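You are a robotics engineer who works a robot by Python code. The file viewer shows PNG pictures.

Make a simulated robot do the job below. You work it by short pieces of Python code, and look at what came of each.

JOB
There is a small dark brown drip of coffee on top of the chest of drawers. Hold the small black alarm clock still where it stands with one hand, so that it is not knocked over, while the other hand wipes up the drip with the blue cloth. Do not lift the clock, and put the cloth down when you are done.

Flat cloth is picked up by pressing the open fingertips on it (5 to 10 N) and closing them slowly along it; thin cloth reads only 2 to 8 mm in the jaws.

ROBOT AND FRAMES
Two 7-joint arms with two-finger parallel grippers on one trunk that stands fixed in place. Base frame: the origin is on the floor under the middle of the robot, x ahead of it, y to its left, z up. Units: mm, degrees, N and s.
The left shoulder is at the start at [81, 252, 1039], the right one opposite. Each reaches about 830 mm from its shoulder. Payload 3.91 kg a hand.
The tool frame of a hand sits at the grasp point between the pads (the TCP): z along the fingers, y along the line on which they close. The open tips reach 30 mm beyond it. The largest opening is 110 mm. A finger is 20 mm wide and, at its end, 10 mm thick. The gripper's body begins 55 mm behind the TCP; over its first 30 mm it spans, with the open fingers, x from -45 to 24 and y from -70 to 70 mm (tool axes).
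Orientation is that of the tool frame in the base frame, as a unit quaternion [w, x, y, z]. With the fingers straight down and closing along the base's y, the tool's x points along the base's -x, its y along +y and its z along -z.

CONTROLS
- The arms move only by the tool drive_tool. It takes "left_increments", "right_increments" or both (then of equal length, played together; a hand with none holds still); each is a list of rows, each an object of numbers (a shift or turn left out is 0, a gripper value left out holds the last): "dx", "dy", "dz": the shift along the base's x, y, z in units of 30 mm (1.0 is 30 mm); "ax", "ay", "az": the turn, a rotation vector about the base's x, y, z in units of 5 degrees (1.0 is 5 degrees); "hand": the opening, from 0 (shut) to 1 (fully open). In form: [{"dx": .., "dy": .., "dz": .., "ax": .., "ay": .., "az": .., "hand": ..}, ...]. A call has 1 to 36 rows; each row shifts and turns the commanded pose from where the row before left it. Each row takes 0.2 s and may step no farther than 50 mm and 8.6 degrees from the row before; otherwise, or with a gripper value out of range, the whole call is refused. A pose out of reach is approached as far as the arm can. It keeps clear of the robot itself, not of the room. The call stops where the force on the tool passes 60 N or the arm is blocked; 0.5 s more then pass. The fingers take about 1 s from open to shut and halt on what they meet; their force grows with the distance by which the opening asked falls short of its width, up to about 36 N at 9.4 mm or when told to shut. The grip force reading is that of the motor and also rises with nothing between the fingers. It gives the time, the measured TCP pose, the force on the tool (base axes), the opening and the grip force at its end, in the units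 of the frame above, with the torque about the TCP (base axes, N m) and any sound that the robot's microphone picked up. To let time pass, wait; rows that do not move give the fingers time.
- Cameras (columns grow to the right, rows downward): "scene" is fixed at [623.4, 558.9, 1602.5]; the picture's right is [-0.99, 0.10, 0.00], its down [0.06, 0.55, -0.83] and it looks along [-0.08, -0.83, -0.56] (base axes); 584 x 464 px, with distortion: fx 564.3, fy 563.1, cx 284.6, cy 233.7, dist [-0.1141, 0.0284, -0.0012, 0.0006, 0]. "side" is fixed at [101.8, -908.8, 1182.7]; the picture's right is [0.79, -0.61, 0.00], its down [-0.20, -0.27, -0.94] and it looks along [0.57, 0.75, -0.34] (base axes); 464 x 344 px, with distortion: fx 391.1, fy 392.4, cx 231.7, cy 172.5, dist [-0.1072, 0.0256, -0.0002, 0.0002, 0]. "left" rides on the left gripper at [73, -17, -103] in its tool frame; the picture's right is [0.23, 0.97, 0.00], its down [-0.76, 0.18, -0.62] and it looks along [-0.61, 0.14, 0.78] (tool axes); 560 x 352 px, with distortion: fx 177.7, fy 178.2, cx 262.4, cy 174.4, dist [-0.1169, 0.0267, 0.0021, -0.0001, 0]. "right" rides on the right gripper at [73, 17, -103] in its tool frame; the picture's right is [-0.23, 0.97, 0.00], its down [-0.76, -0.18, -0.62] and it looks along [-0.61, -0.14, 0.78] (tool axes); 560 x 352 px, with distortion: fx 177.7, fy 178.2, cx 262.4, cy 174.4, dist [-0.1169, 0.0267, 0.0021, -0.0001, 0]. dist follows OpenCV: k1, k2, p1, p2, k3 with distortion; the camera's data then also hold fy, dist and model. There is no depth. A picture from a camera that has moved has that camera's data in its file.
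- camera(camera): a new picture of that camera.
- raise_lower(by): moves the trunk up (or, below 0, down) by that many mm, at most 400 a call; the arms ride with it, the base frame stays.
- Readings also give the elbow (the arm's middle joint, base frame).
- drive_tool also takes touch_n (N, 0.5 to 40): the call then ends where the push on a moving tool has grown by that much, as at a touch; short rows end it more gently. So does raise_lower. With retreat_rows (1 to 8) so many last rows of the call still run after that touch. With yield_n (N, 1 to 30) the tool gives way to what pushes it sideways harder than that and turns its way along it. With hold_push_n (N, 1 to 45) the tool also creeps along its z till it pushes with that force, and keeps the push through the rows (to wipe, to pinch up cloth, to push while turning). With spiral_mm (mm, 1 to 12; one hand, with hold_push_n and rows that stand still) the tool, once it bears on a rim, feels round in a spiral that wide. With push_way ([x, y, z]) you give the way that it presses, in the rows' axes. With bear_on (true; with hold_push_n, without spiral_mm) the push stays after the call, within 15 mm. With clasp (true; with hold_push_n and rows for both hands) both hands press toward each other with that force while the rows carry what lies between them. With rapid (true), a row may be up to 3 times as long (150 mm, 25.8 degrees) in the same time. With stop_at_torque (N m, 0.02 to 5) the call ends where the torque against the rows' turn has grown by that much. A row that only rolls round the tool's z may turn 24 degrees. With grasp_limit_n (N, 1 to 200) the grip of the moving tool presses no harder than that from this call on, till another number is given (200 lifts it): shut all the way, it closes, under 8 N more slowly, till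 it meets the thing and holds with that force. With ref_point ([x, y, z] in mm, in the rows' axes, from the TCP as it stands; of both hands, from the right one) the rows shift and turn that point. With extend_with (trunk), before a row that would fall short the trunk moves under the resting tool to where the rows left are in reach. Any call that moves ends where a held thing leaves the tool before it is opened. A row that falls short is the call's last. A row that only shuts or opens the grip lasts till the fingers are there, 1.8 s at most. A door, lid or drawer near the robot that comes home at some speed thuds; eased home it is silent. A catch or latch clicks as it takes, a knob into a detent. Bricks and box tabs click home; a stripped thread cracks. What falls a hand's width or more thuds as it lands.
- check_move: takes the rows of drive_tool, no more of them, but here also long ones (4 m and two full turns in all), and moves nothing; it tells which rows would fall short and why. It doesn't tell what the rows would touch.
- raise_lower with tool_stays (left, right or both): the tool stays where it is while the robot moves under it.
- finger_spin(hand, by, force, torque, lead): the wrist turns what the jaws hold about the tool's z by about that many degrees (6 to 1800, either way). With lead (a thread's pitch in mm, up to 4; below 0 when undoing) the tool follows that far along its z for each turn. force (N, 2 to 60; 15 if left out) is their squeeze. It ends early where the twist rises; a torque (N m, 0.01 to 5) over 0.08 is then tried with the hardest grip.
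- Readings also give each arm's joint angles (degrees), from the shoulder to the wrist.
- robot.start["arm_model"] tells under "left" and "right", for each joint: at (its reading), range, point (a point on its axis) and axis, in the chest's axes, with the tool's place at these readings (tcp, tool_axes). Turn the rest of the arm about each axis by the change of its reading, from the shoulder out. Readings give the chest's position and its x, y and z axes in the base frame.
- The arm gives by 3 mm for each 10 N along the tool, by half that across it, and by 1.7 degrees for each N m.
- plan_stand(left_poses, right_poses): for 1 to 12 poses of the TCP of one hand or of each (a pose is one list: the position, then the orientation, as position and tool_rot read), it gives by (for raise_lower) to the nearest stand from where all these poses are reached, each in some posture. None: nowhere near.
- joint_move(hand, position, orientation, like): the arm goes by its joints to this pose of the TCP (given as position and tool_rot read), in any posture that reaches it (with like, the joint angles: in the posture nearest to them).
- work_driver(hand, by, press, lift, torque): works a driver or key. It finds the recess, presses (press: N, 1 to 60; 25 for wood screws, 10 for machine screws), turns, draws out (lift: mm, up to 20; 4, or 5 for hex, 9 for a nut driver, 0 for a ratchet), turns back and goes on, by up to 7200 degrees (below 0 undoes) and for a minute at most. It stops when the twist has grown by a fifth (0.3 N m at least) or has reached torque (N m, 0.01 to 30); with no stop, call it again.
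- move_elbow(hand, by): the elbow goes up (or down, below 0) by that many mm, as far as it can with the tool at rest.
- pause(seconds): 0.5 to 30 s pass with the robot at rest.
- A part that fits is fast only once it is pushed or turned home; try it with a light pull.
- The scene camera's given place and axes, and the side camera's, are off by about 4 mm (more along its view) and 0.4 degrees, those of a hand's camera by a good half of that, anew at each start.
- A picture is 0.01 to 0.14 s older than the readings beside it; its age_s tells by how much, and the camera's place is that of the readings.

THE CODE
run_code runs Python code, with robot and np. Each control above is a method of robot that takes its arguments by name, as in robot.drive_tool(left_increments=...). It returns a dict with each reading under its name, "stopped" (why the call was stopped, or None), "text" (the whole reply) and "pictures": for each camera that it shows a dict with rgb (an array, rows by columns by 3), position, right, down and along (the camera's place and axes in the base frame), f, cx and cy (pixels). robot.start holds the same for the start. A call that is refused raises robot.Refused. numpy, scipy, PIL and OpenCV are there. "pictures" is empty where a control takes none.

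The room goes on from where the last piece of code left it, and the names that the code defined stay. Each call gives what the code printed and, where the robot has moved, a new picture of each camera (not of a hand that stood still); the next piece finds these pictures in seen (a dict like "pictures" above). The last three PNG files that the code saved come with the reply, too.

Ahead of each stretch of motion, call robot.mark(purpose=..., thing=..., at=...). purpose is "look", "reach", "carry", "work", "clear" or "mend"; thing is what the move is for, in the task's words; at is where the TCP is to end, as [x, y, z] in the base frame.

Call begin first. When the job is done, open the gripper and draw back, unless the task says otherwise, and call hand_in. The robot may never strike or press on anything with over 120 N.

Request:
begin()

```text
The code runs in /workdir/runs/start0.
time_s: 0.0
left_position: [442.8, 346.1, 1036.6]
left_tool_rot: [0.001, 0.0, 1.0, 0.0]
left_wrist_force: [0.6, 0.1, -0.7]
left_moment: [0.01, 0.01, 0.01]
left_finger_gap: 110.1
left_grasp_force: 0.1
left_joint angles: [8.4, 123.9, 41.3, 109.6, 122.3, -89.7, 38.7]
left_elbow: [187.4, 515.8, 1210.7]
right_position: [422.3, -445.8, 1005.2]
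right_tool_rot: [0.0, 0.001, 1.0, 0.0]
right_wrist_force: [1.0, 0.5, 0.3]
right_moment: [-0.01, -0.02, 0.02]
right_finger_gap: 110.0
right_grasp_force: 0.1
right_joint angles: [23.2, 112.8, 21.9, 108.6, 114.5, -92.3, 25.5]
right_elbow: [134.3, -553.4, 1170.7]
trunk travel left (down, up): [-300.0, 214.0]
chest position: [63.5, 0.8, 1049.6]
chest axes: [[0.8328, 0.0003, -0.5536], [-0.0004, 1.0, 0.0], [0.5536, 0.0002, 0.8328]]
at 0 s; pictures: scene, right, left, side
```

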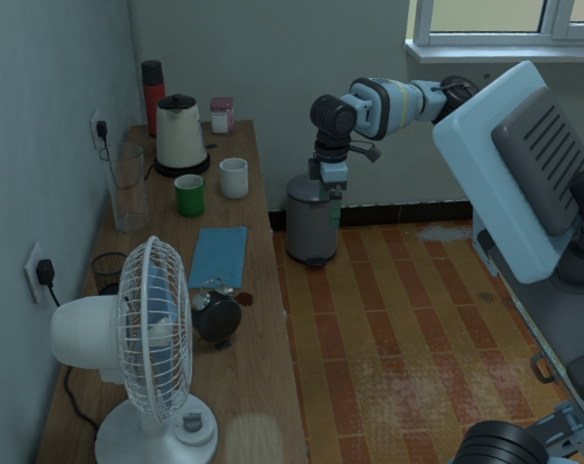

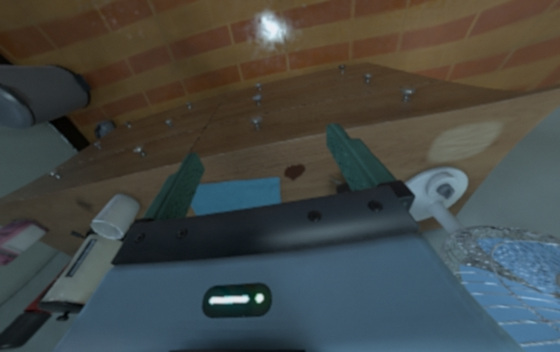

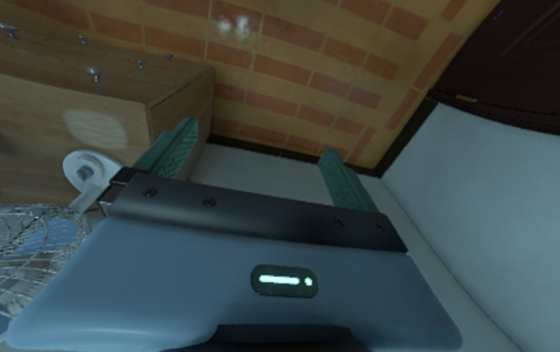

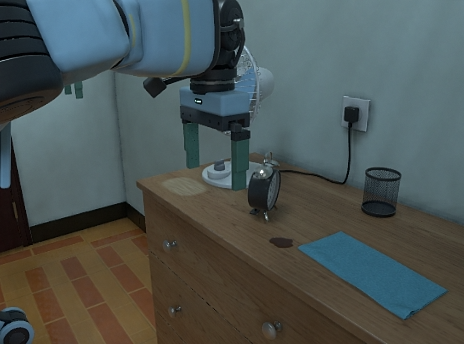

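```python
import numpy as np, cv2
from PIL import Image
S=robot.start
print(S.keys())
for k,v in S['pictures'].items():
    print(k,{a:(b if a!='rgb' else b.shape) for a,b in v.items()})
print(S['arm_model'])
def crop(p,box,s,name):
    im=Image.fromarray(p['rgb']).crop(box)
    im=im.resize((im.width*s,im.height*s),Image.BICUBIC); im.save(name)
P0=S['pictures']
crop(P0['scene'],(150,200,310,380),6,'a.png')
crop(P0['side'],(220,130,464,330),5,'b.png')
crop(P0['right'],(170,110,500,260),4,'c.png')
```

```text
dict_keys(['stopped', 'text', 'time_s', 'left_position', 'left_tool_rot', 'left_wrist_force', 'left_moment', 'left_finger_gap', 'left_grasp_force', 'left_joint angles', 'left_elbow', 'right_position', 'right_tool_rot', 'right_wrist_force', 'right_moment', 'right_finger_gap', 'right_grasp_force', 'right_joint angles', 'right_elbow', 'trunk travel left (down, up)', 'chest position', 'chest axes', 'pictures', 'arm_model'])
scene {'position': array([ 623.4,  558.9, 1602.5]), 'right': array([-0.9949,  0.1011,  0.    ]), 'down': array([ 0.0563,  0.5536, -0.8309]), 'along': array([-0.084 , -0.8266, -0.5565]), 'f': 564.3, 'cx': 284.6, 'cy': 233.7, 'fy': 563.1, 'dist': array([-0.1141,  0.0284, -0.0012,  0.0006,  0.    ]), 'model': 'radial', 'age_s': 0.065, 'rgb': (464, 584, 3)}
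right {'position': array([ 348.6, -430.7, 1107.7]), 'right': array([2.254e-01, 9.742e-01, 9.000e-04]), 'down': array([ 0.7614, -0.1767,  0.6237]), 'along': array([ 0.6079, -0.1399, -0.7816]), 'f': 177.7, 'cx': 262.4, 'cy': 174.4, 'fy': 178.2, 'dist': array([-1.169e-01,  2.670e-02,  2.100e-03, -1.000e-04,  0.000e+00]), 'model': 'radial', 'age_s': 0.025, 'rgb': (352, 560, 3)}
left {'position': array([ 369.6,  327.2, 1139.7]), 'right': array([-2.279e-01,  9.736e-01, -5.000e-04]), 'down': array([0.7607, 0.1783, 0.6241]), 'along': array([ 0.6076,  0.1419, -0.7814]), 'f': 177.7, 'cx': 262.4, 'cy': 174.4, 'fy': 178.2, 'dist': array([-1.169e-01,  2.670e-02,  2.100e-03, -1.000e-04,  0.000e+00]), 'model': 'radial', 'age_s': 0.035, 'rgb': (352, 560, 3)}
side {'position': array([ 101.8, -908.8, 1182.7]), 'right': array([ 0.7932, -0.6089,  0.    ]), 'down': array([-0.205 , -0.2671, -0.9416]), 'along': array([ 0.5734,  0.7469, -0.3367]), 'f': 391.1, 'cx': 231.7, 'cy': 172.5, 'fy': 392.4, 'dist': array([-0.1072,  0.0256, -0.0002,  0.0002,  0.    ]), 'model': 'radial', 'age_s': 0.057, 'rgb': (344, 464, 3)}
{'left': {'at': [8.37, 123.94, 41.32, 109.59, 122.31, -89.74, 38.73], 'range': [[-66.0, 170.0], [-23.0, 147.0], [-147.0, 147.0], [2.0, 144.0], [-164.0, 164.0], [-115.0, 115.0], [-172.0, 172.0]], 'point': [[20.0, 182.0, 0.0], [20.0, 252.0, 0.0], [11.9, 334.8, 55.2], [12.9, 517.0, 203.4], [81.3, 475.3, 267.7], [217.6, 344.6, 357.1], [248.0, 344.6, 311.3]], 'axis': [[0.0, -1.0, 0.0], [0.9894, 0.0, 0.1455], [0.0813, -0.8296, -0.5524], [0.7439, 0.4194, -0.5203], [-0.6521, 0.6255, -0.4283], [-0.521, -0.7802, -0.3463], [-0.5537, 0.0001, 0.8327]], 'slides': [False, False, False, False, False, False, False], 'tcp': [322.8, 344.6, 198.9], 'tool_axes': [[-0.8327, -0.0001, -0.5537], [0.0, 1.0, -0.0002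], [0.5537, -0.0001, -0.8327]]}, 'right': {'at': [23.18, 112.79, 21.88, 108.55, 114.53, -92.27, 25.48], 'range': [[-66.0, 170.0], [-23.0, 147.0], [-147.0, 147.0], [2.0, 144.0], [-164.0, 164.0], [-115.0, 115.0], [-172.0, 172.0]], 'point': [[20.0, -182.0, 0.0], [20.0, -252.0, 0.0], [4.8, -344.0, 35.6], [-9.2, -554.5, 138.9], [65.0, -537.0, 207.9], [217.3, -447.2, 319.1], [247.7, -447.2, 273.3]], 'axis': [[0.0, -1.0, 0.0], [-0.9193, 0.0, -0.3936], [-0.1525, -0.9219, 0.3561], [-0.6793, 0.3595, 0.6397], [0.729, 0.4302, 0.5324], [0.3583, -0.9026, 0.2386], [0.5539, -0.0002, -0.8326]], 'slides': [False, False, False, False, False, False, False], 'tcp': [322.5, -447.2, 160.9], 'tool_axes': [[-0.8326, -0.0004, -0.5539], [-0.0002, 1.0, -0.0004], [0.5539, -0.0002, -0.8326]]}}
at 0 s; pictures: a.png, b.png, c.png
```

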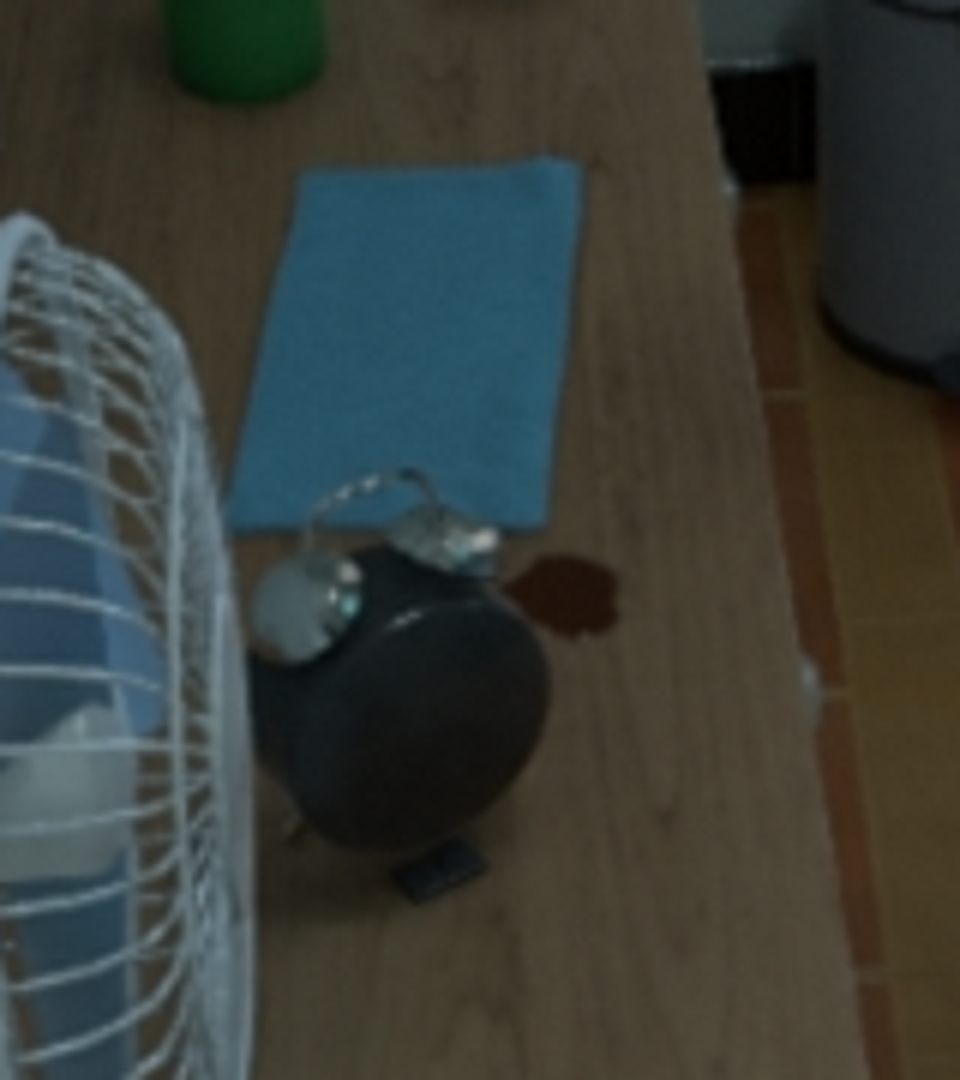

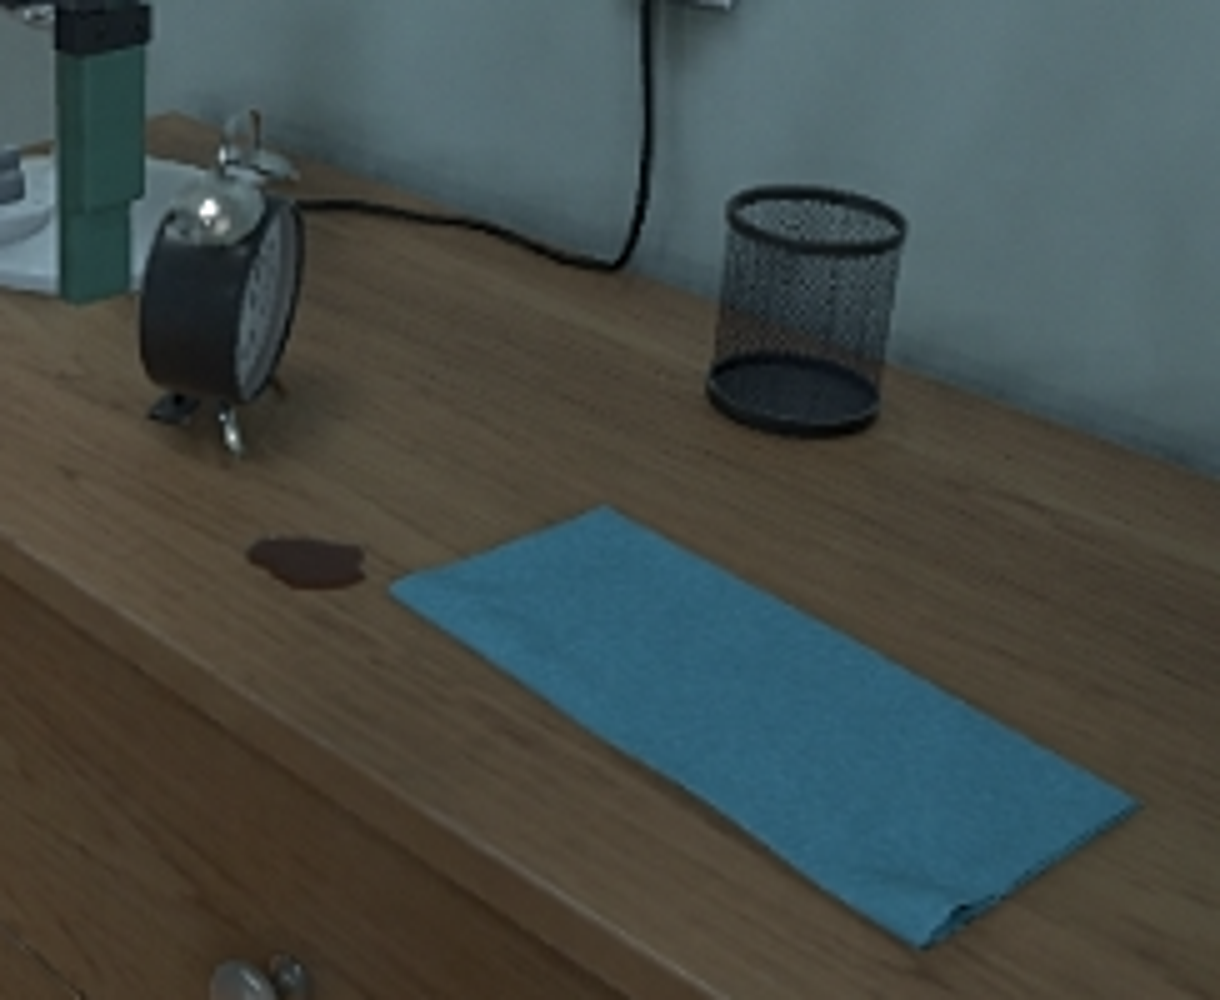

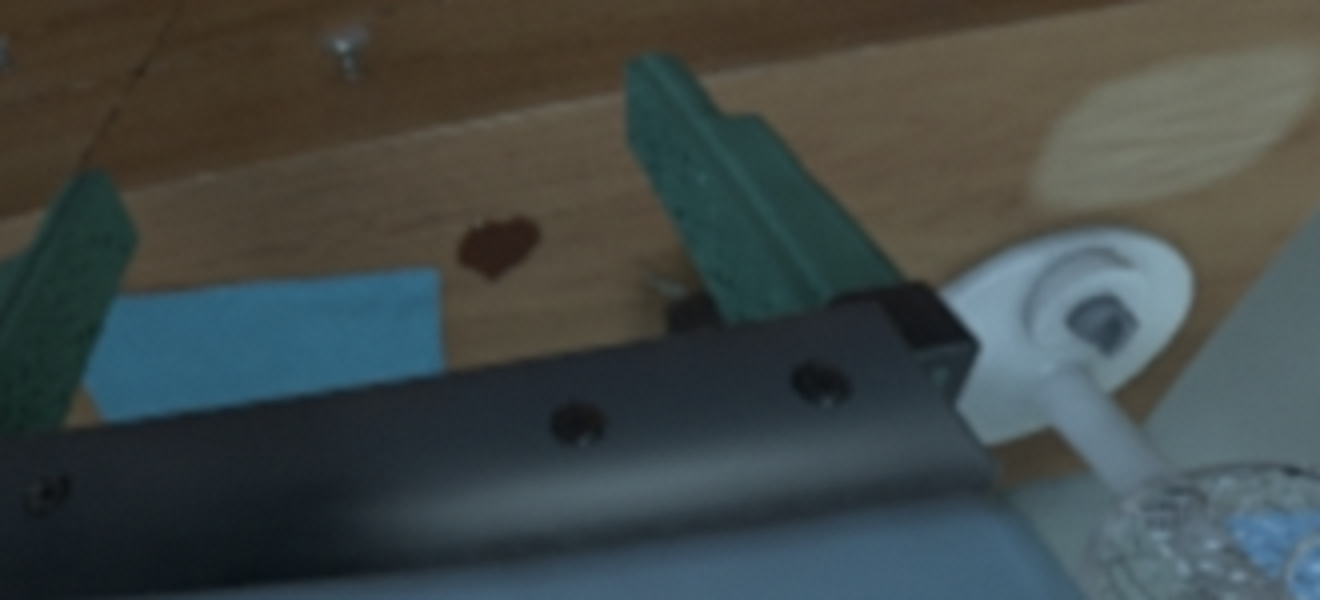

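```python
def ray(p,u,v):
    K=np.array([[p['f'],0,p['cx']],[0,p.get('fy',p['f']),p['cy']],[0,0,1]])
    x=cv2.undistortPointsIter(np.array([[[u,v]]],float),K,np.array(p['dist']),None,None,(3,100,1e-9))[0,0]
    d=x[0]*np.array(p['right'])+x[1]*np.array(p['down'])+np.array(p['along'])
    return np.array(p['position'],float),d/np.linalg.norm(d)
def proj(p,X):
    X=np.atleast_2d(np.array(X,float))-p['position']
    c=np.stack([X@p['right'],X@p['down'],X@p['along']],1)
    K=np.array([[p['f'],0,p['cx']],[0,p.get('fy',p['f']),p['cy']],[0,0,1]])
    return cv2.projectPoints(c,np.zeros(3),np.zeros(3),K,np.array(p['dist']))[0][:,0]
def tri(*obs):
    A=np.zeros((3,3));b=np.zeros(3);R=[]
    for p,u,v in obs:
        o,d=ray(p,u,v);M=np.eye(3)-np.outer(d,d);A+=M;b+=M@o;R.append((o,M))
    X=np.linalg.solve(A,b)
    return X.round(1),[round(float(np.linalg.norm(M@(X-o))),1) for o,M in R]
def onz(p,u,v,z):
    o,d=ray(p,u,v);return (o+d*(z-o[2])/d[2]).round(1)
def A(x,y): return (P0['scene'],150+(x+.5)/6-.5,200+(y+.5)/6-.5)
def B(x,y): return (P0['side'],220+(x+.5)/5-.5,130+(y+.5)/5-.5)
def C(x,y): return (P0['right'],170+(x+.5)/4-.5,110+(y+.5)/4-.5)
print('drip',tri(A(563,595),B(308,562)),tri(A(563,595),B(308,562),C(497,246)))
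print('cloth near-left',tri(A(547,527),B(389,588)),tri(A(547,527),B(389,588),C(438,268)))
print('cloth far-left',tri(A(230,531),B(605,505)))
print('cloth far-right',tri(A(302,170),B(1143,803)))
print('cloth near-right',tri(A(583,162),B(925,950)))
print('rear foot',tri(A(440,870),B(172,408)))
print('bell near',tri(A(445,535),B(212,210)))
print('bell far',tri(A(308,605),B(258,165)))
print('handle top',tri(A(365,482),B(240,118)))
print('far foot',tri(A(288,838),B(283,395)))
crop(P0['scene'],(30,220,330,464),4,'a.png')
crop(P0['side'],(120,20,330,240),5,'b.png')
crop(P0['side'],(235,140,300,230),12,'c.png')
```

```text
drip (array([ 615.7, -410.4,  778.8]), [2.3, 2.3]) (array([ 614.4, -413.2,  777.9]), [3.1, 3.2, 2.8])
cloth near-left (array([ 621.3, -449. ,  781.6]), [0.9, 0.9]) (array([ 620.2, -450.7,  780.9]), [1.7, 1.7, 2.0])
cloth far-left (array([ 743.4, -459.6,  781.9]), [0.7, 0.7])
cloth far-right (array([ 720.2, -710.3,  780.5]), [1.4, 1.4])
cloth near-right (array([ 594.8, -701.2,  781.6]), [2.6, 2.6])
rear foot (array([ 663.4, -268. ,  781.5]), [2.1, 2.1])
bell near (array([ 653.1, -305.3,  895.6]), [3.4, 3.4])
bell far (array([ 700.9, -277.8,  896.9]), [1.4, 1.4])
handle top (array([ 677.6, -293.6,  929.9]), [2.1, 2.1])
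far foot (array([ 715.7, -289.1,  781. ]), [1.5, 1.5])
at 0 s; pictures: a.png, b.png, c.png
```

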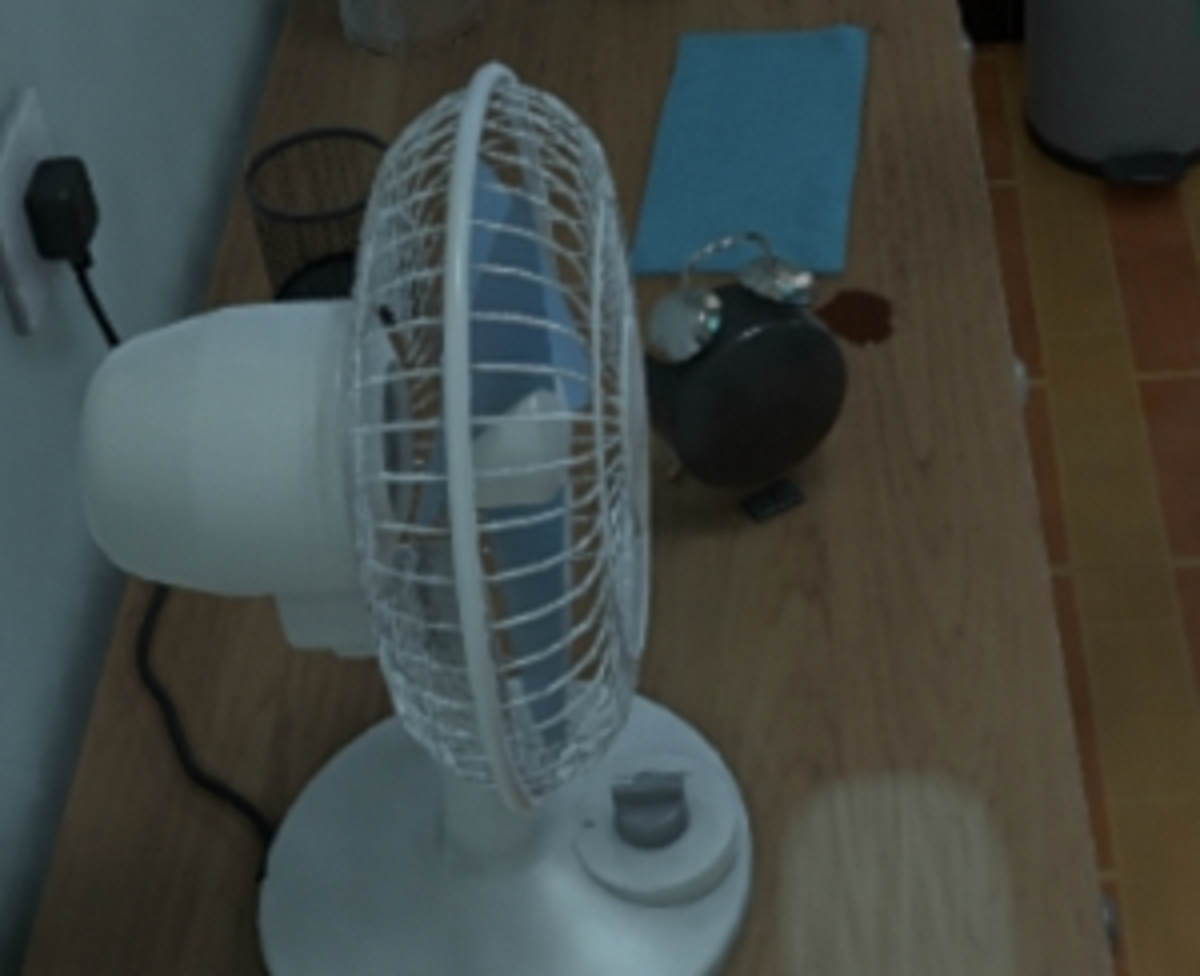

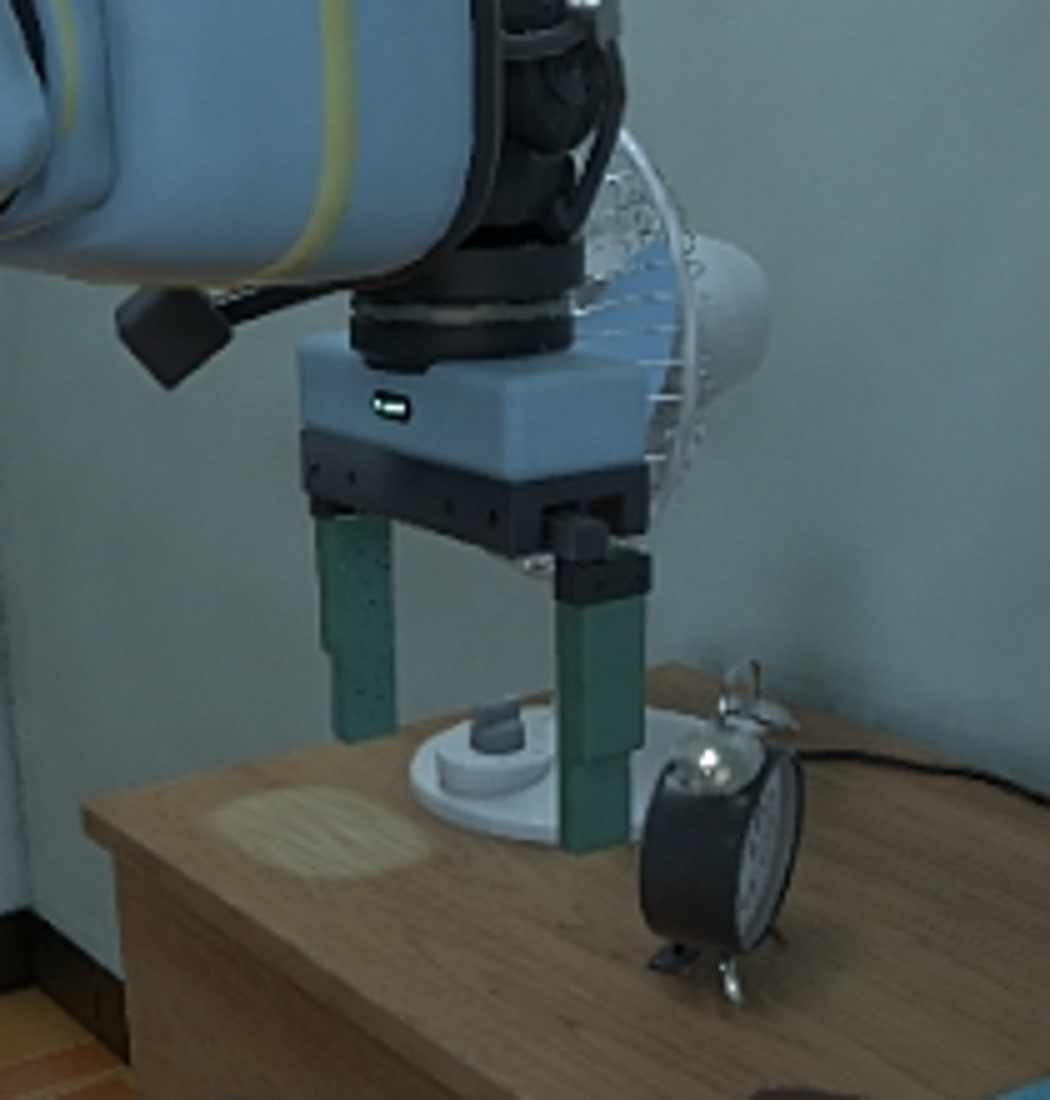

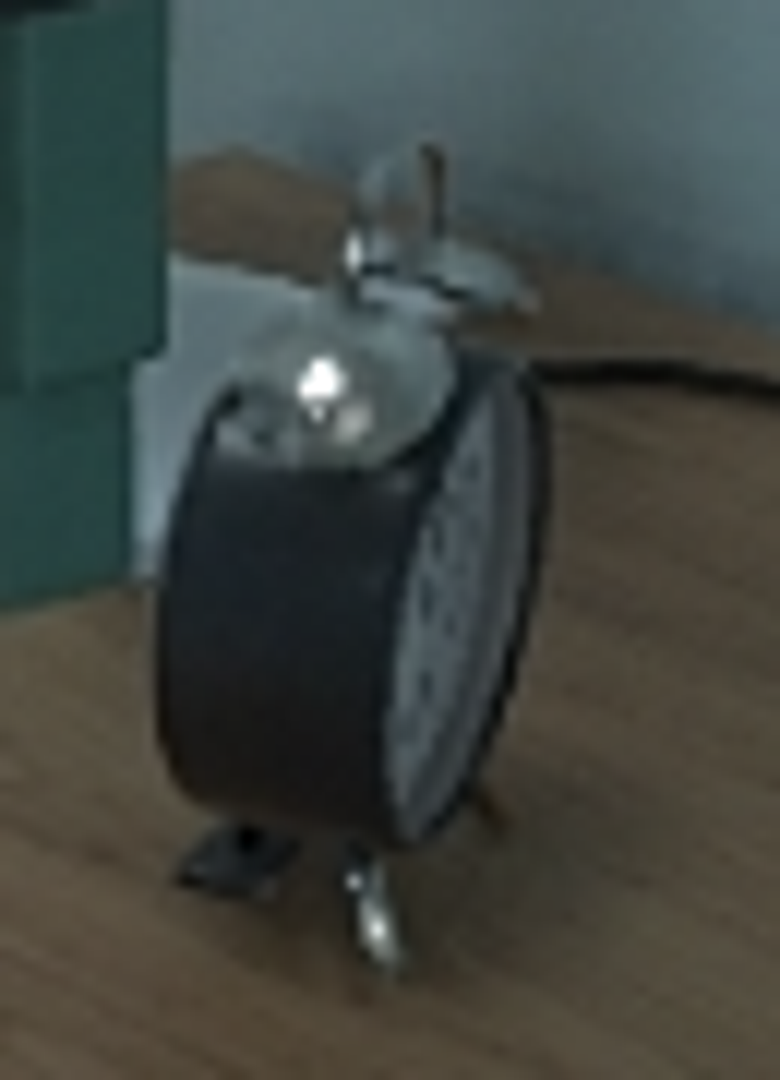

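```python
from scipy.optimize import least_squares
def D(x,y): return (P0['side'],235+(x+.5)/12-.5,140+(y+.5)/12-.5)
def E(x,y): return (P0['scene'],30+(x+.5)/4-.5,220+(y+.5)/4-.5)
def F(x,y): return (P0['side'],120+(x+.5)/5-.5,20+(y+.5)/5-.5)
print('knob',tri(E(650,790),F(497,712)))
print('near foot',onz(*D(392,975),780))
print('edge',onz(*A(700,10),780),onz(*A(868,1070),780),onz(*F(85,808),780),onz(*B(0,535),780),onz(*B(700,975),780))
print('fan base', [onz(*E(*q),790) for q in [(750,860),(640,695),(262,900),(400,715)]])
print('pen cup', onz(*B(795,405),782))
sc=P0['scene'].copy(); 
g=(np.clip((sc['rgb']/255.)**0.6*1.2,0,1)*255).astype(np.uint8); sc['rgb']=g
crop(sc,(180,270,260,360),12,'a.png')
sd=P0['side'].copy(); sd['rgb']=(np.clip((sd['rgb']/255.)**0.6*1.2,0,1)*255).astype(np.uint8)
crop(sd,(235,140,300,230),12,'b.png')
crop(P0['left'],(0,60,200,330),4,'c.png')
```

```text
knob (array([716.1, -49.1, 836.6]), [0.2, 0.2])
near foot [ 653.4 -323.2  780. ]
edge [ 534.7 -834.8  780. ] [ 531.1 -168.4  780. ] [523.6  93.1 780. ] [ 524.3 -316.6  780. ] [ 530.7 -662.3  780. ]
fan base [array([677.9, -44.9, 790. ]), array([ 727.6, -140.5,  790. ]), array([884.8, -40.7, 790. ]), array([ 837. , -137.7,  790. ])]
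pen cup [ 900.1 -453.5  782. ]
at 0 s; pictures: a.png, b.png, c.png
```

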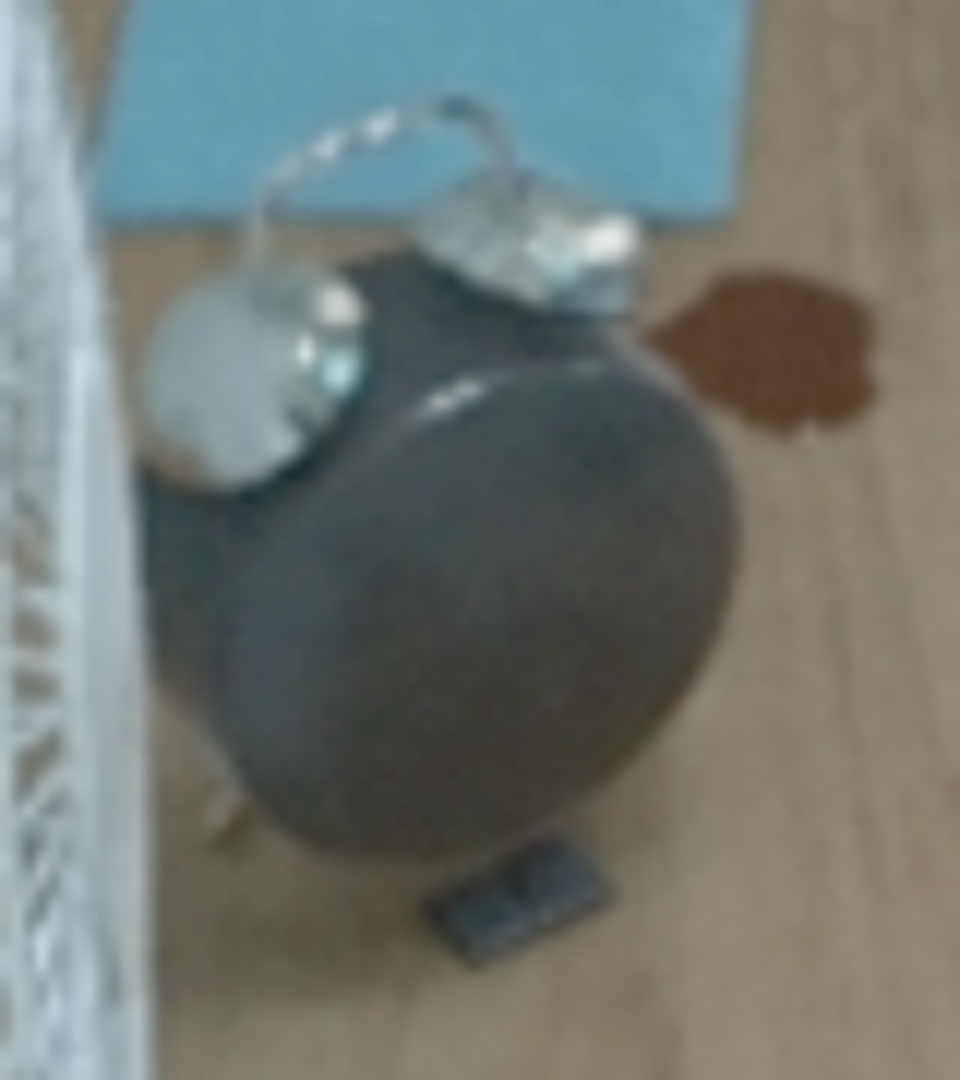

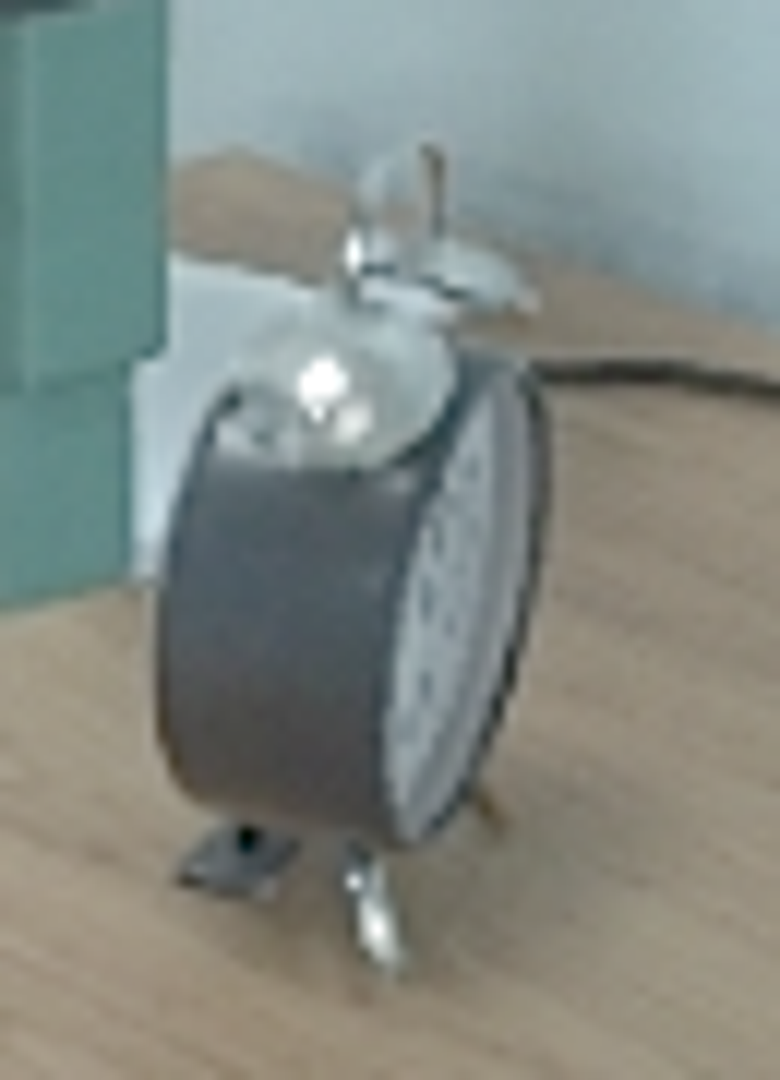

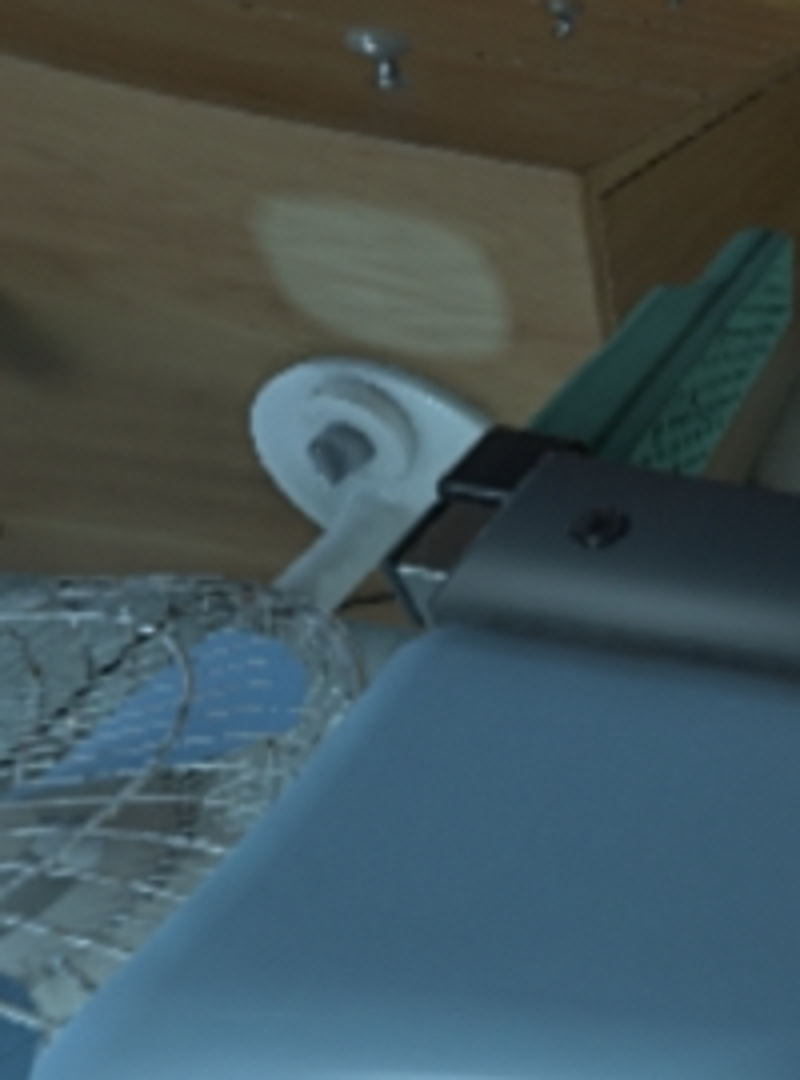

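```python
def G(x,y): return (P0['scene'],180+(x+.5)/12-.5,270+(y+.5)/12-.5)
back_sc=[G(*q)[1:] for q in [(738,540),(725,460),(690,400),(715,640),(650,735),(560,812),(470,850),(380,858),(300,835),(245,780)]]
front_sd=[D(*q)[1:] for q in [(550,430),(545,540),(520,680),(480,780),(420,848),(385,790),(385,680),(405,560),(440,450),(520,358)]]
back_sd=[D(*q)[1:] for q in [(158,680),(165,560),(190,450),(165,760),(195,808)]]
front_sc=[G(*q)[1:] for q in [(160,690),(350,268),(400,250)]]
th=np.linspace(0,2*np.pi,720)
def circ(q,side):
    cx,cy,cz,yaw,r,h=q[:6]
    a=np.array([np.cos(yaw),np.sin(yaw),0]);n=np.array([np.sin(yaw),-np.cos(yaw),0])
    return np.array([cx,cy,cz])+side*h*n+r*(np.outer(np.cos(th),a)+np.outer(np.sin(th),[0,0,1]))
def res(q):
    o=[]
    for pts,p,s in [(back_sc,P0['scene'],-1),(front_sd,P0['side'],1),(back_sd,P0['side'],-1),(front_sc,P0['scene'],1)]:
        c=proj(p,circ(q,s))
        for u in pts:o.append(np.min(np.linalg.norm(c-u,axis=1)))
    return np.array(o)
r=least_squares(res,[677,-292,843,np.radians(30),47,20],x_scale=[1,1,1,.02,1,1],diff_step=1e-3)
q=r.x;print(q,np.degrees(q[3]),res(q).round(1))
def overlay(p,curves,box,s,name,gam=.7):
    im=Image.fromarray((np.clip((p['rgb']/255.)**gam*1.1,0,1)*255).astype(np.uint8)).crop(box)
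    im=np.array(im.resize((im.width*s,im.height*s),Image.BICUBIC))
    for c in curves:
        uv=(proj(p,c)-box[:2]+.5)*s-.5
        cv2.polylines(im,[uv.round().astype(np.int32)],False,(255,0,0),1)
    Image.fromarray(im).save(name)
overlay(P0['scene'],[circ(q,1),circ(q,-1)],(180,270,260,360),10,'a.png')
overlay(P0['side'],[circ(q,1),circ(q,-1)],(235,140,300,230),10,'b.png')
# fan ring
ring_sc=[E(*k)[1:] for k in [(495,65),(468,130),(455,300),(460,480),(475,640),(500,770),(525,805)]]
ring_sd=[F(*k)[1:] for k in [(625,135),(660,190),(683,270),(692,360),(688,430),(672,490)]]
def fr(k):
    cx,cy,cz,yaw,r=k
    return np.array([cx,cy,cz])+r*(np.outer(np.cos(th),[np.sin(yaw),np.cos(yaw),0])+np.outer(np.sin(th),[0,0,1]))
def res2(k):
    o=[]
    for pts,p in [(ring_sc,P0['scene']),(ring_sd,P0['side'])]:
        c=proj(p,fr(k))
        for u in pts:o.append(np.min(np.linalg.norm(c-u,axis=1)))
    return np.array(o)
r2=least_squares(res2,[750,-50,1080,0.01,130],x_scale=[1,1,1,.02,1],diff_step=1e-3);print(r2.x,res2(r2.x).round(1))
overlay(P0['scene'],[fr(r2.x)],(30,220,330,464),3,'c.png')
```

```text
[ 6.74900583e+02 -2.88287915e+02  8.44490150e+02  4.83969091e-01
  4.77105498e+01  2.16383143e+01] 27.72938632949051 [1.  0.6 0.8 0.7 0.6 0.3 0.4 0.7 0.5 0.1 0.4 0.  0.2 0.5 0.5 0.5 0.1 0.5
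 0.9 0.1 0.6 0.6 0.6 1.1 1.1 1.1 0.2 0.1]
[ 7.42750652e+02 -4.88540793e+01  1.04380558e+03 -4.22738492e-03
  1.31912618e+02] [0.3 0.2 0.1 0.3 0.2 0.7 0.4 0.5 0.5 0.3 0.4 0.2 0.5]
at 0 s; pictures: a.png, b.png, c.png
```

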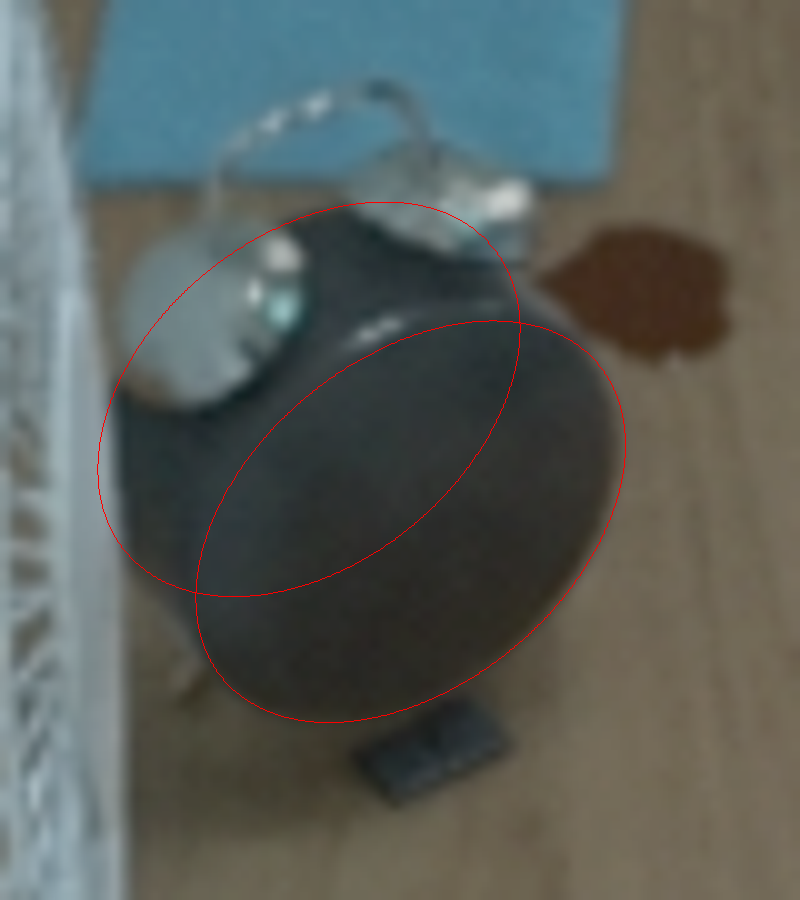

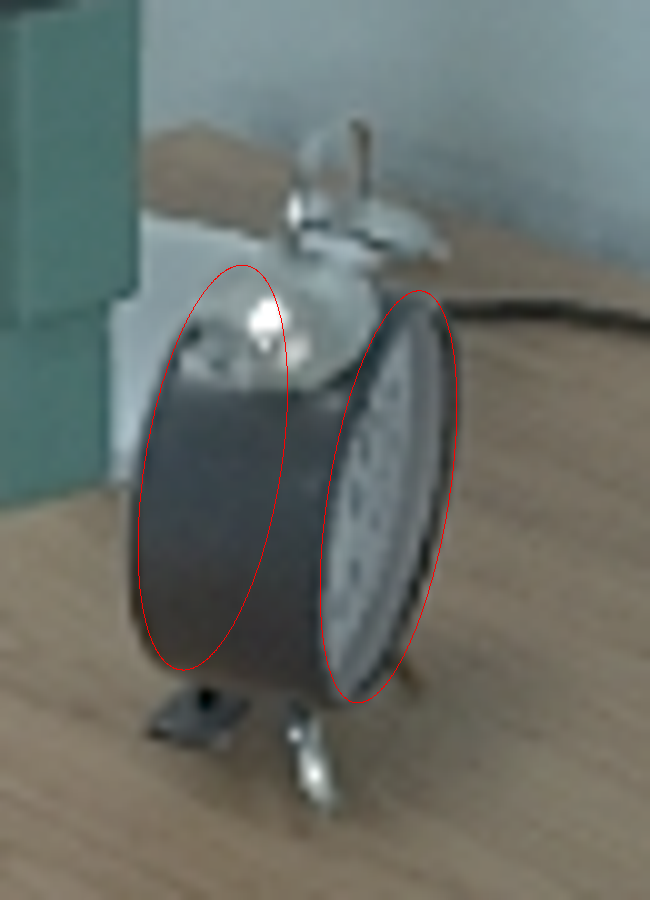

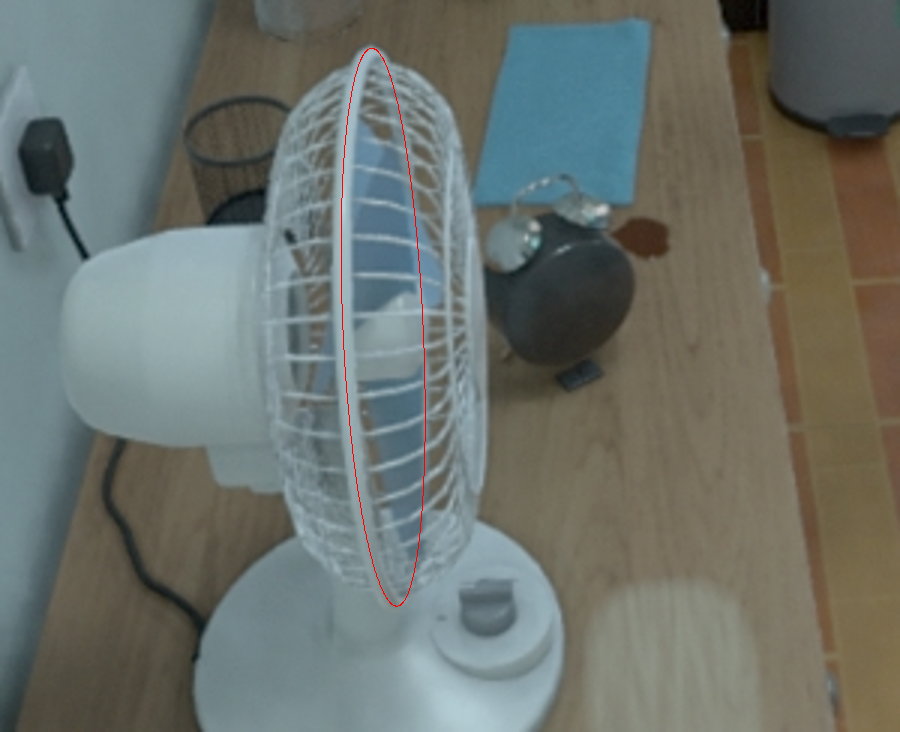

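```python
from scipy.spatial.transform import Rotation as Rot, Slerp
def q2R(q): return Rot.from_quat([q[1],q[2],q[3],q[0]])
def R2q(R): x=R.as_quat(); return [float(x[3]),float(x[0]),float(x[1]),float(x[2])]
Rdown=Rot.from_matrix(np.array([[-1,0,0],[0,1,0],[0,0,-1.]]))
def ori(yaw,tilt):  # tilt: fingers swing from straight down toward the heading yaw
    return Rot.from_euler('z',yaw,degrees=True)*Rot.from_euler('y',-tilt,degrees=True)*Rdown
def pose(p,R): return [float(v) for v in p]+R2q(R)
CK=np.array([675,-288.3,844.5])
RL=ori(-62,62); print(RL.as_matrix().round(2))
zL=RL.as_matrix()[:,2]
Lg=CK-8*zL; Lpre=CK-90*zL
Rp=ori(84,0); Rw=ori(84,15)
for name,l,r_ in [('L',[pose(Lg,RL),pose(Lpre,RL)],None),('R',None,[pose([677,-505,810],Rp),pose([615,-400,810],Rw)]),('both',[pose(Lg,RL),pose(Lpre,RL)],[pose([677,-505,810],Rp),pose([677,-505,900],Rp),pose([615,-400,810],Rw),pose([615,-400,810],Rp)])]:
    kw={}
    if l: kw['left_poses']=l
    if r_: kw['right_poses']=r_
    try: print(name,robot.plan_stand(**kw))
    except Exception as e: print(name,e)
def rows(p0,R0,p1,R1,n,h=None):
    dp=(np.array(p1,float)-p0)/n/30; rv=np.degrees((R1*R0.inv()).as_rotvec())/n/5
    out=[]
    for i in range(n):
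        d=dict(dx=dp[0],dy=dp[1],dz=dp[2],ax=rv[0],ay=rv[1],az=rv[2]); d={k:float(v) for k,v in d.items()}
        if h is not None:d['hand']=float(h)
        out.append(d)
    return out
pl=np.array(S['left_position']);Rl=q2R(S['left_tool_rot']);pr=np.array(S['right_position']);Rr=q2R(S['right_tool_rot'])
print(robot.check_move(left_increments=rows(pl,Rl,Lpre,RL,20)+rows(Lpre,RL,Lg,RL,4))['text'])
print(robot.check_move(right_increments=rows(pr,Rr,[677,-505,860],Rp,14)+rows(np.array([677,-505,860]),Rp,[677,-505,810],Rp,2))['text'])
```

```text
[[-0.22  0.88  0.41]
 [ 0.41  0.47 -0.78]
 [-0.88 -0.   -0.47]]
L {'stopped': None, 'text': 'by: None', 'by': None, 'pictures': {}}
R {'stopped': None, 'text': 'by: None', 'by': None, 'pictures': {}}
both {'stopped': None, 'text': 'by: None', 'by': None, 'pictures': {}}
left hand would fall short: row 11, 12, 13, 14, 15, 16, 17, 18, 19, 20, 21, 22, 23, 24 (row 11: joint 2 at its end (1 is at the shoulder); short by 10.0 mm and 1.0 degrees; no clear posture reaches the last pose from here; with extend_with the robot looks for a place from which the rows are in reach)
right hand would fall short: row 14 (row 14: joint 2 at its end (1 is at the shoulder); short by 10.0 mm and 3.0 degrees; the last pose is in reach with the trunk moved by -50.0 mm; with extend_with the robot looks for a place from which the rows are in reach)
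at 0 s; pictures: scene, side
```

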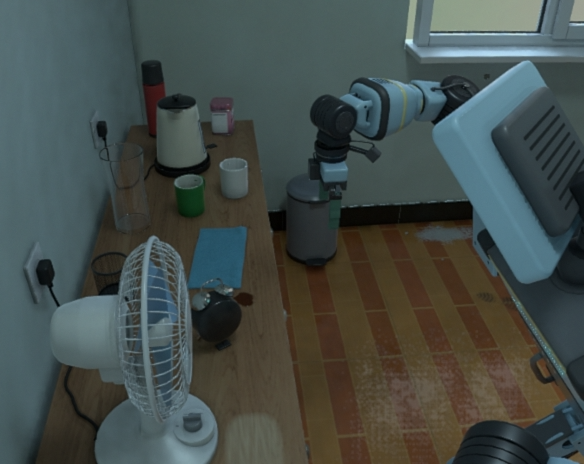

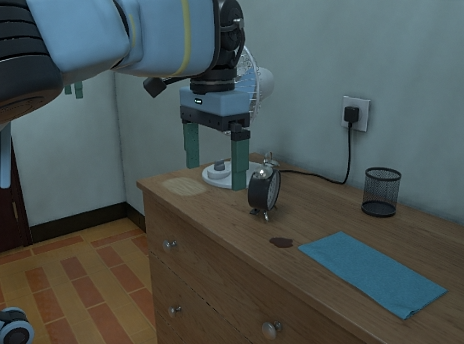

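```python
import time
t=time.time()
for yaw in (-75,-62,-50,-35,-20,0,28):
    o=[]
    for tilt in (0,20,40,62,75,90):
        R=ori(yaw,tilt); z=R.as_matrix()[:,2]
        o.append(robot.plan_stand(left_poses=[pose(CK-10*z,R)])['by'])
    print('L',yaw,o,round(time.time()-t,1))
for yaw in (-90,-45,0,45,84):
    o=[]
    for p in ([677,-505,810],[670,-580,810],[615,-400,810]):
        o.append(robot.plan_stand(right_poses=[pose(p,ori(yaw,0))])['by'])
    print('R',yaw,o)
```

```text
L -75 [None, None, None, None, None, -300.0] 0.7
L -62 [None, None, None, None, -100.0, -300.0] 1.4
L -50 [None, None, None, None, None, -200.0] 2.1
L -35 [None, None, None, None, None, None] 2.8
L -20 [None, None, None, None, None, None] 3.5
L 0 [None, None, None, None, None, None] 4.3
L 28 [None, None, None, None, None, None] 5.1
R -90 [None, None, -100.0]
R -45 [None, None, -100.0]
R 0 [None, None, -100.0]
R 45 [None, None, -100.0]
R 84 [None, None, -100.0]
at 0 s; pictures: scene, side
```

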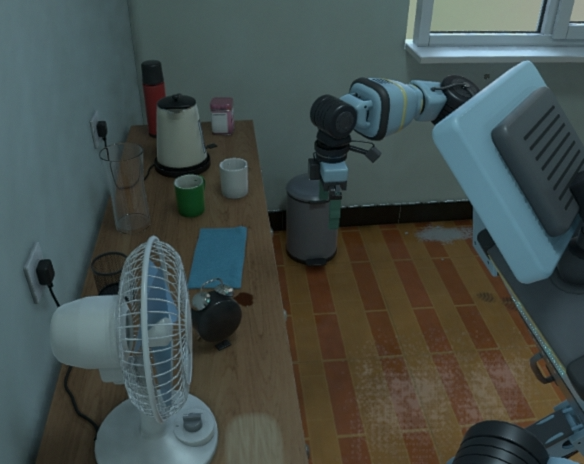

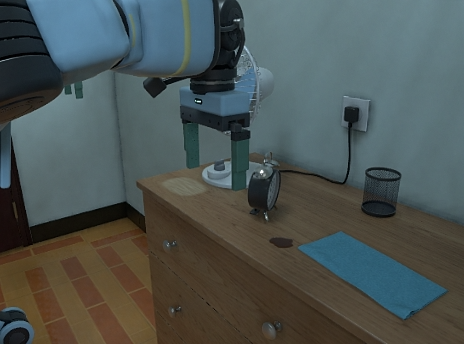

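```python
AM=S['arm_model']
def chestT(r):
    return np.array(r['chest position'],float),np.array(r['chest axes'],float).T
def fk_c(side,qd):
    m=AM[side]; R=np.eye(3); t=np.zeros(3); pts=[]
    for i in range(7):
        p=np.array(m['point'][i]); a=np.array(m['axis'][i]); a=a/np.linalg.norm(a)
        pts.append(R@p+t)
        Ri=cv2.Rodrigues(a*np.radians(qd[i]-m['at'][i]))[0]
        t=t+R@(p-Ri@p); R=R@Ri
    return R@np.array(m['tcp'])+t, R@np.array(m['tool_axes']).T, np.array(pts)
def fk(side,qd,ch):
    p,R,pts=fk_c(side,qd); return ch[0]+ch[1]@p, ch[1]@R, ch[0]+pts@ch[1].T
ch0=chestT(S)
for s in ('left','right'):
    p,R,pts=fk(s,S[s+'_joint angles'],ch0); print(p.round(1),R.round(2),pts.round(0))
def ik(side,p,R,ch,q0,w=1e-3):
    lo,hi=np.array(AM[side]['range']).T
    Rm=R.as_matrix()
    def f(q):
        a,b,_=fk(side,q,ch)
        return np.r_[a-p,cv2.Rodrigues(b@Rm.T)[0].ravel()*200,w*(q-q0)]
    r=least_squares(f,np.clip(q0,lo+.1,hi-.1),bounds=(lo,hi),max_nfev=60)
    return r.x,np.linalg.norm(r.fun[:6])
rng=np.random.default_rng(0)
for s,p,R in [('left',CK-10*ori(-62,75).as_matrix()[:,2],ori(-62,75)),('right',np.array([677,-505,810.]),ori(84,0)),('right',np.array([615,-400,810.]),ori(84,0))]:
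    lo,hi=np.array(AM[s]['range']).T
    print(s,p)
    for k in range(6):
        q0=np.array(AM[s]['at']) if k==0 else rng.uniform(lo,hi)
        qq,e=ik(s,p,R,ch0,q0); print(qq.round(0),round(e,1),fk(s,qq,ch0)[2][3].round(0))
```

```text
[ 442.3  345.6 1036.5] [[-1. -0.  0.]
 [-0.  1. -0.]
 [-0. -0. -1.]] [[  80.  183. 1039.]
 [  80.  253. 1039.]
 [ 104.  336. 1089.]
 [ 186.  518. 1212.]
 [ 279.  476. 1227.]
 [ 442.  346. 1227.]
 [ 442.  346. 1172.]]
[ 421.2 -446.2 1005.2] [[-1. -0.  0.]
 [-0.  1. -0.]
 [-0. -0. -1.]] [[  80. -181. 1039.]
 [  80. -251. 1039.]
 [  87. -343. 1077.]
 [ 133. -554. 1170.]
 [ 233. -536. 1187.]
 [ 421. -446. 1195.]
 [ 421. -446. 1140.]]
left [ 670.46525293 -279.77138117  847.08819045]
[-66. 147.  84. 104.  13.  -8.  68.] 265.9 [371. 409. 986.]
[108. -23. -90.  26. -35.  12. 110.] 4.1 [364.  95. 958.]
[ 108.  -23.  147.    2.  -62.  -52. -100.] 120.2 [375. 138. 930.]
[ 108.  -23.  147.    2.  -62.  -52. -100.] 120.2 [375. 138. 930.]
[-66. 147.  84. 104.  13.  -8.  68.] 265.9 [371. 409. 986.]
[108. -23. -90.  26. -35.  12. 110.] 4.1 [364.  95. 958.]
right [ 677. -505.  810.]
[-60. 147.  90.  21.  91. -85. -96.] 6.7 [ 375. -407. 1019.]
[ 144.   51. -147.   88. -134.   32. -172.] 174.9 [ 298. -498. 1093.]
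[ 144.   51. -147.   88. -134.   32. -172.] 174.9 [ 298. -498. 1093.]
[ 144.   51. -147.   88. -134.   32. -172.] 174.9 [ 298. -498. 1093.]
[ -46.  147.   -1.   29. -164.  -70. -122.] 79.9 [ 360. -433. 1060.]
[ 116.   27.  -52.   11.   54.  -89. -103.] 5.0 [ 387. -382. 1019.]
right [ 615. -400.  810.]
[-37. 137.  47.  71. 115. -68. -66.] 0.0 [ 331. -462. 1104.]
[-29. 146.  24.  71. -45.  58. 106.] 0.0 [ 344. -425. 1146.]
[ 103.   47.  -61.   71. -108.   98.  116.] 0.0 [ 317. -475.  966.]
[-35. 139.  41.  71. -61.  65. 112.] 0.0 [ 334. -454. 1116.]
[ 121.   11.  147.    2.  164. -115.  172.] 359.7 [ 403. -331. 1000.]
[122. -18.  94.  71.  90.  85.  43.] 0.0 [ 405. -175. 1025.]
at 0 s; pictures: none, as the robot has not moved
```

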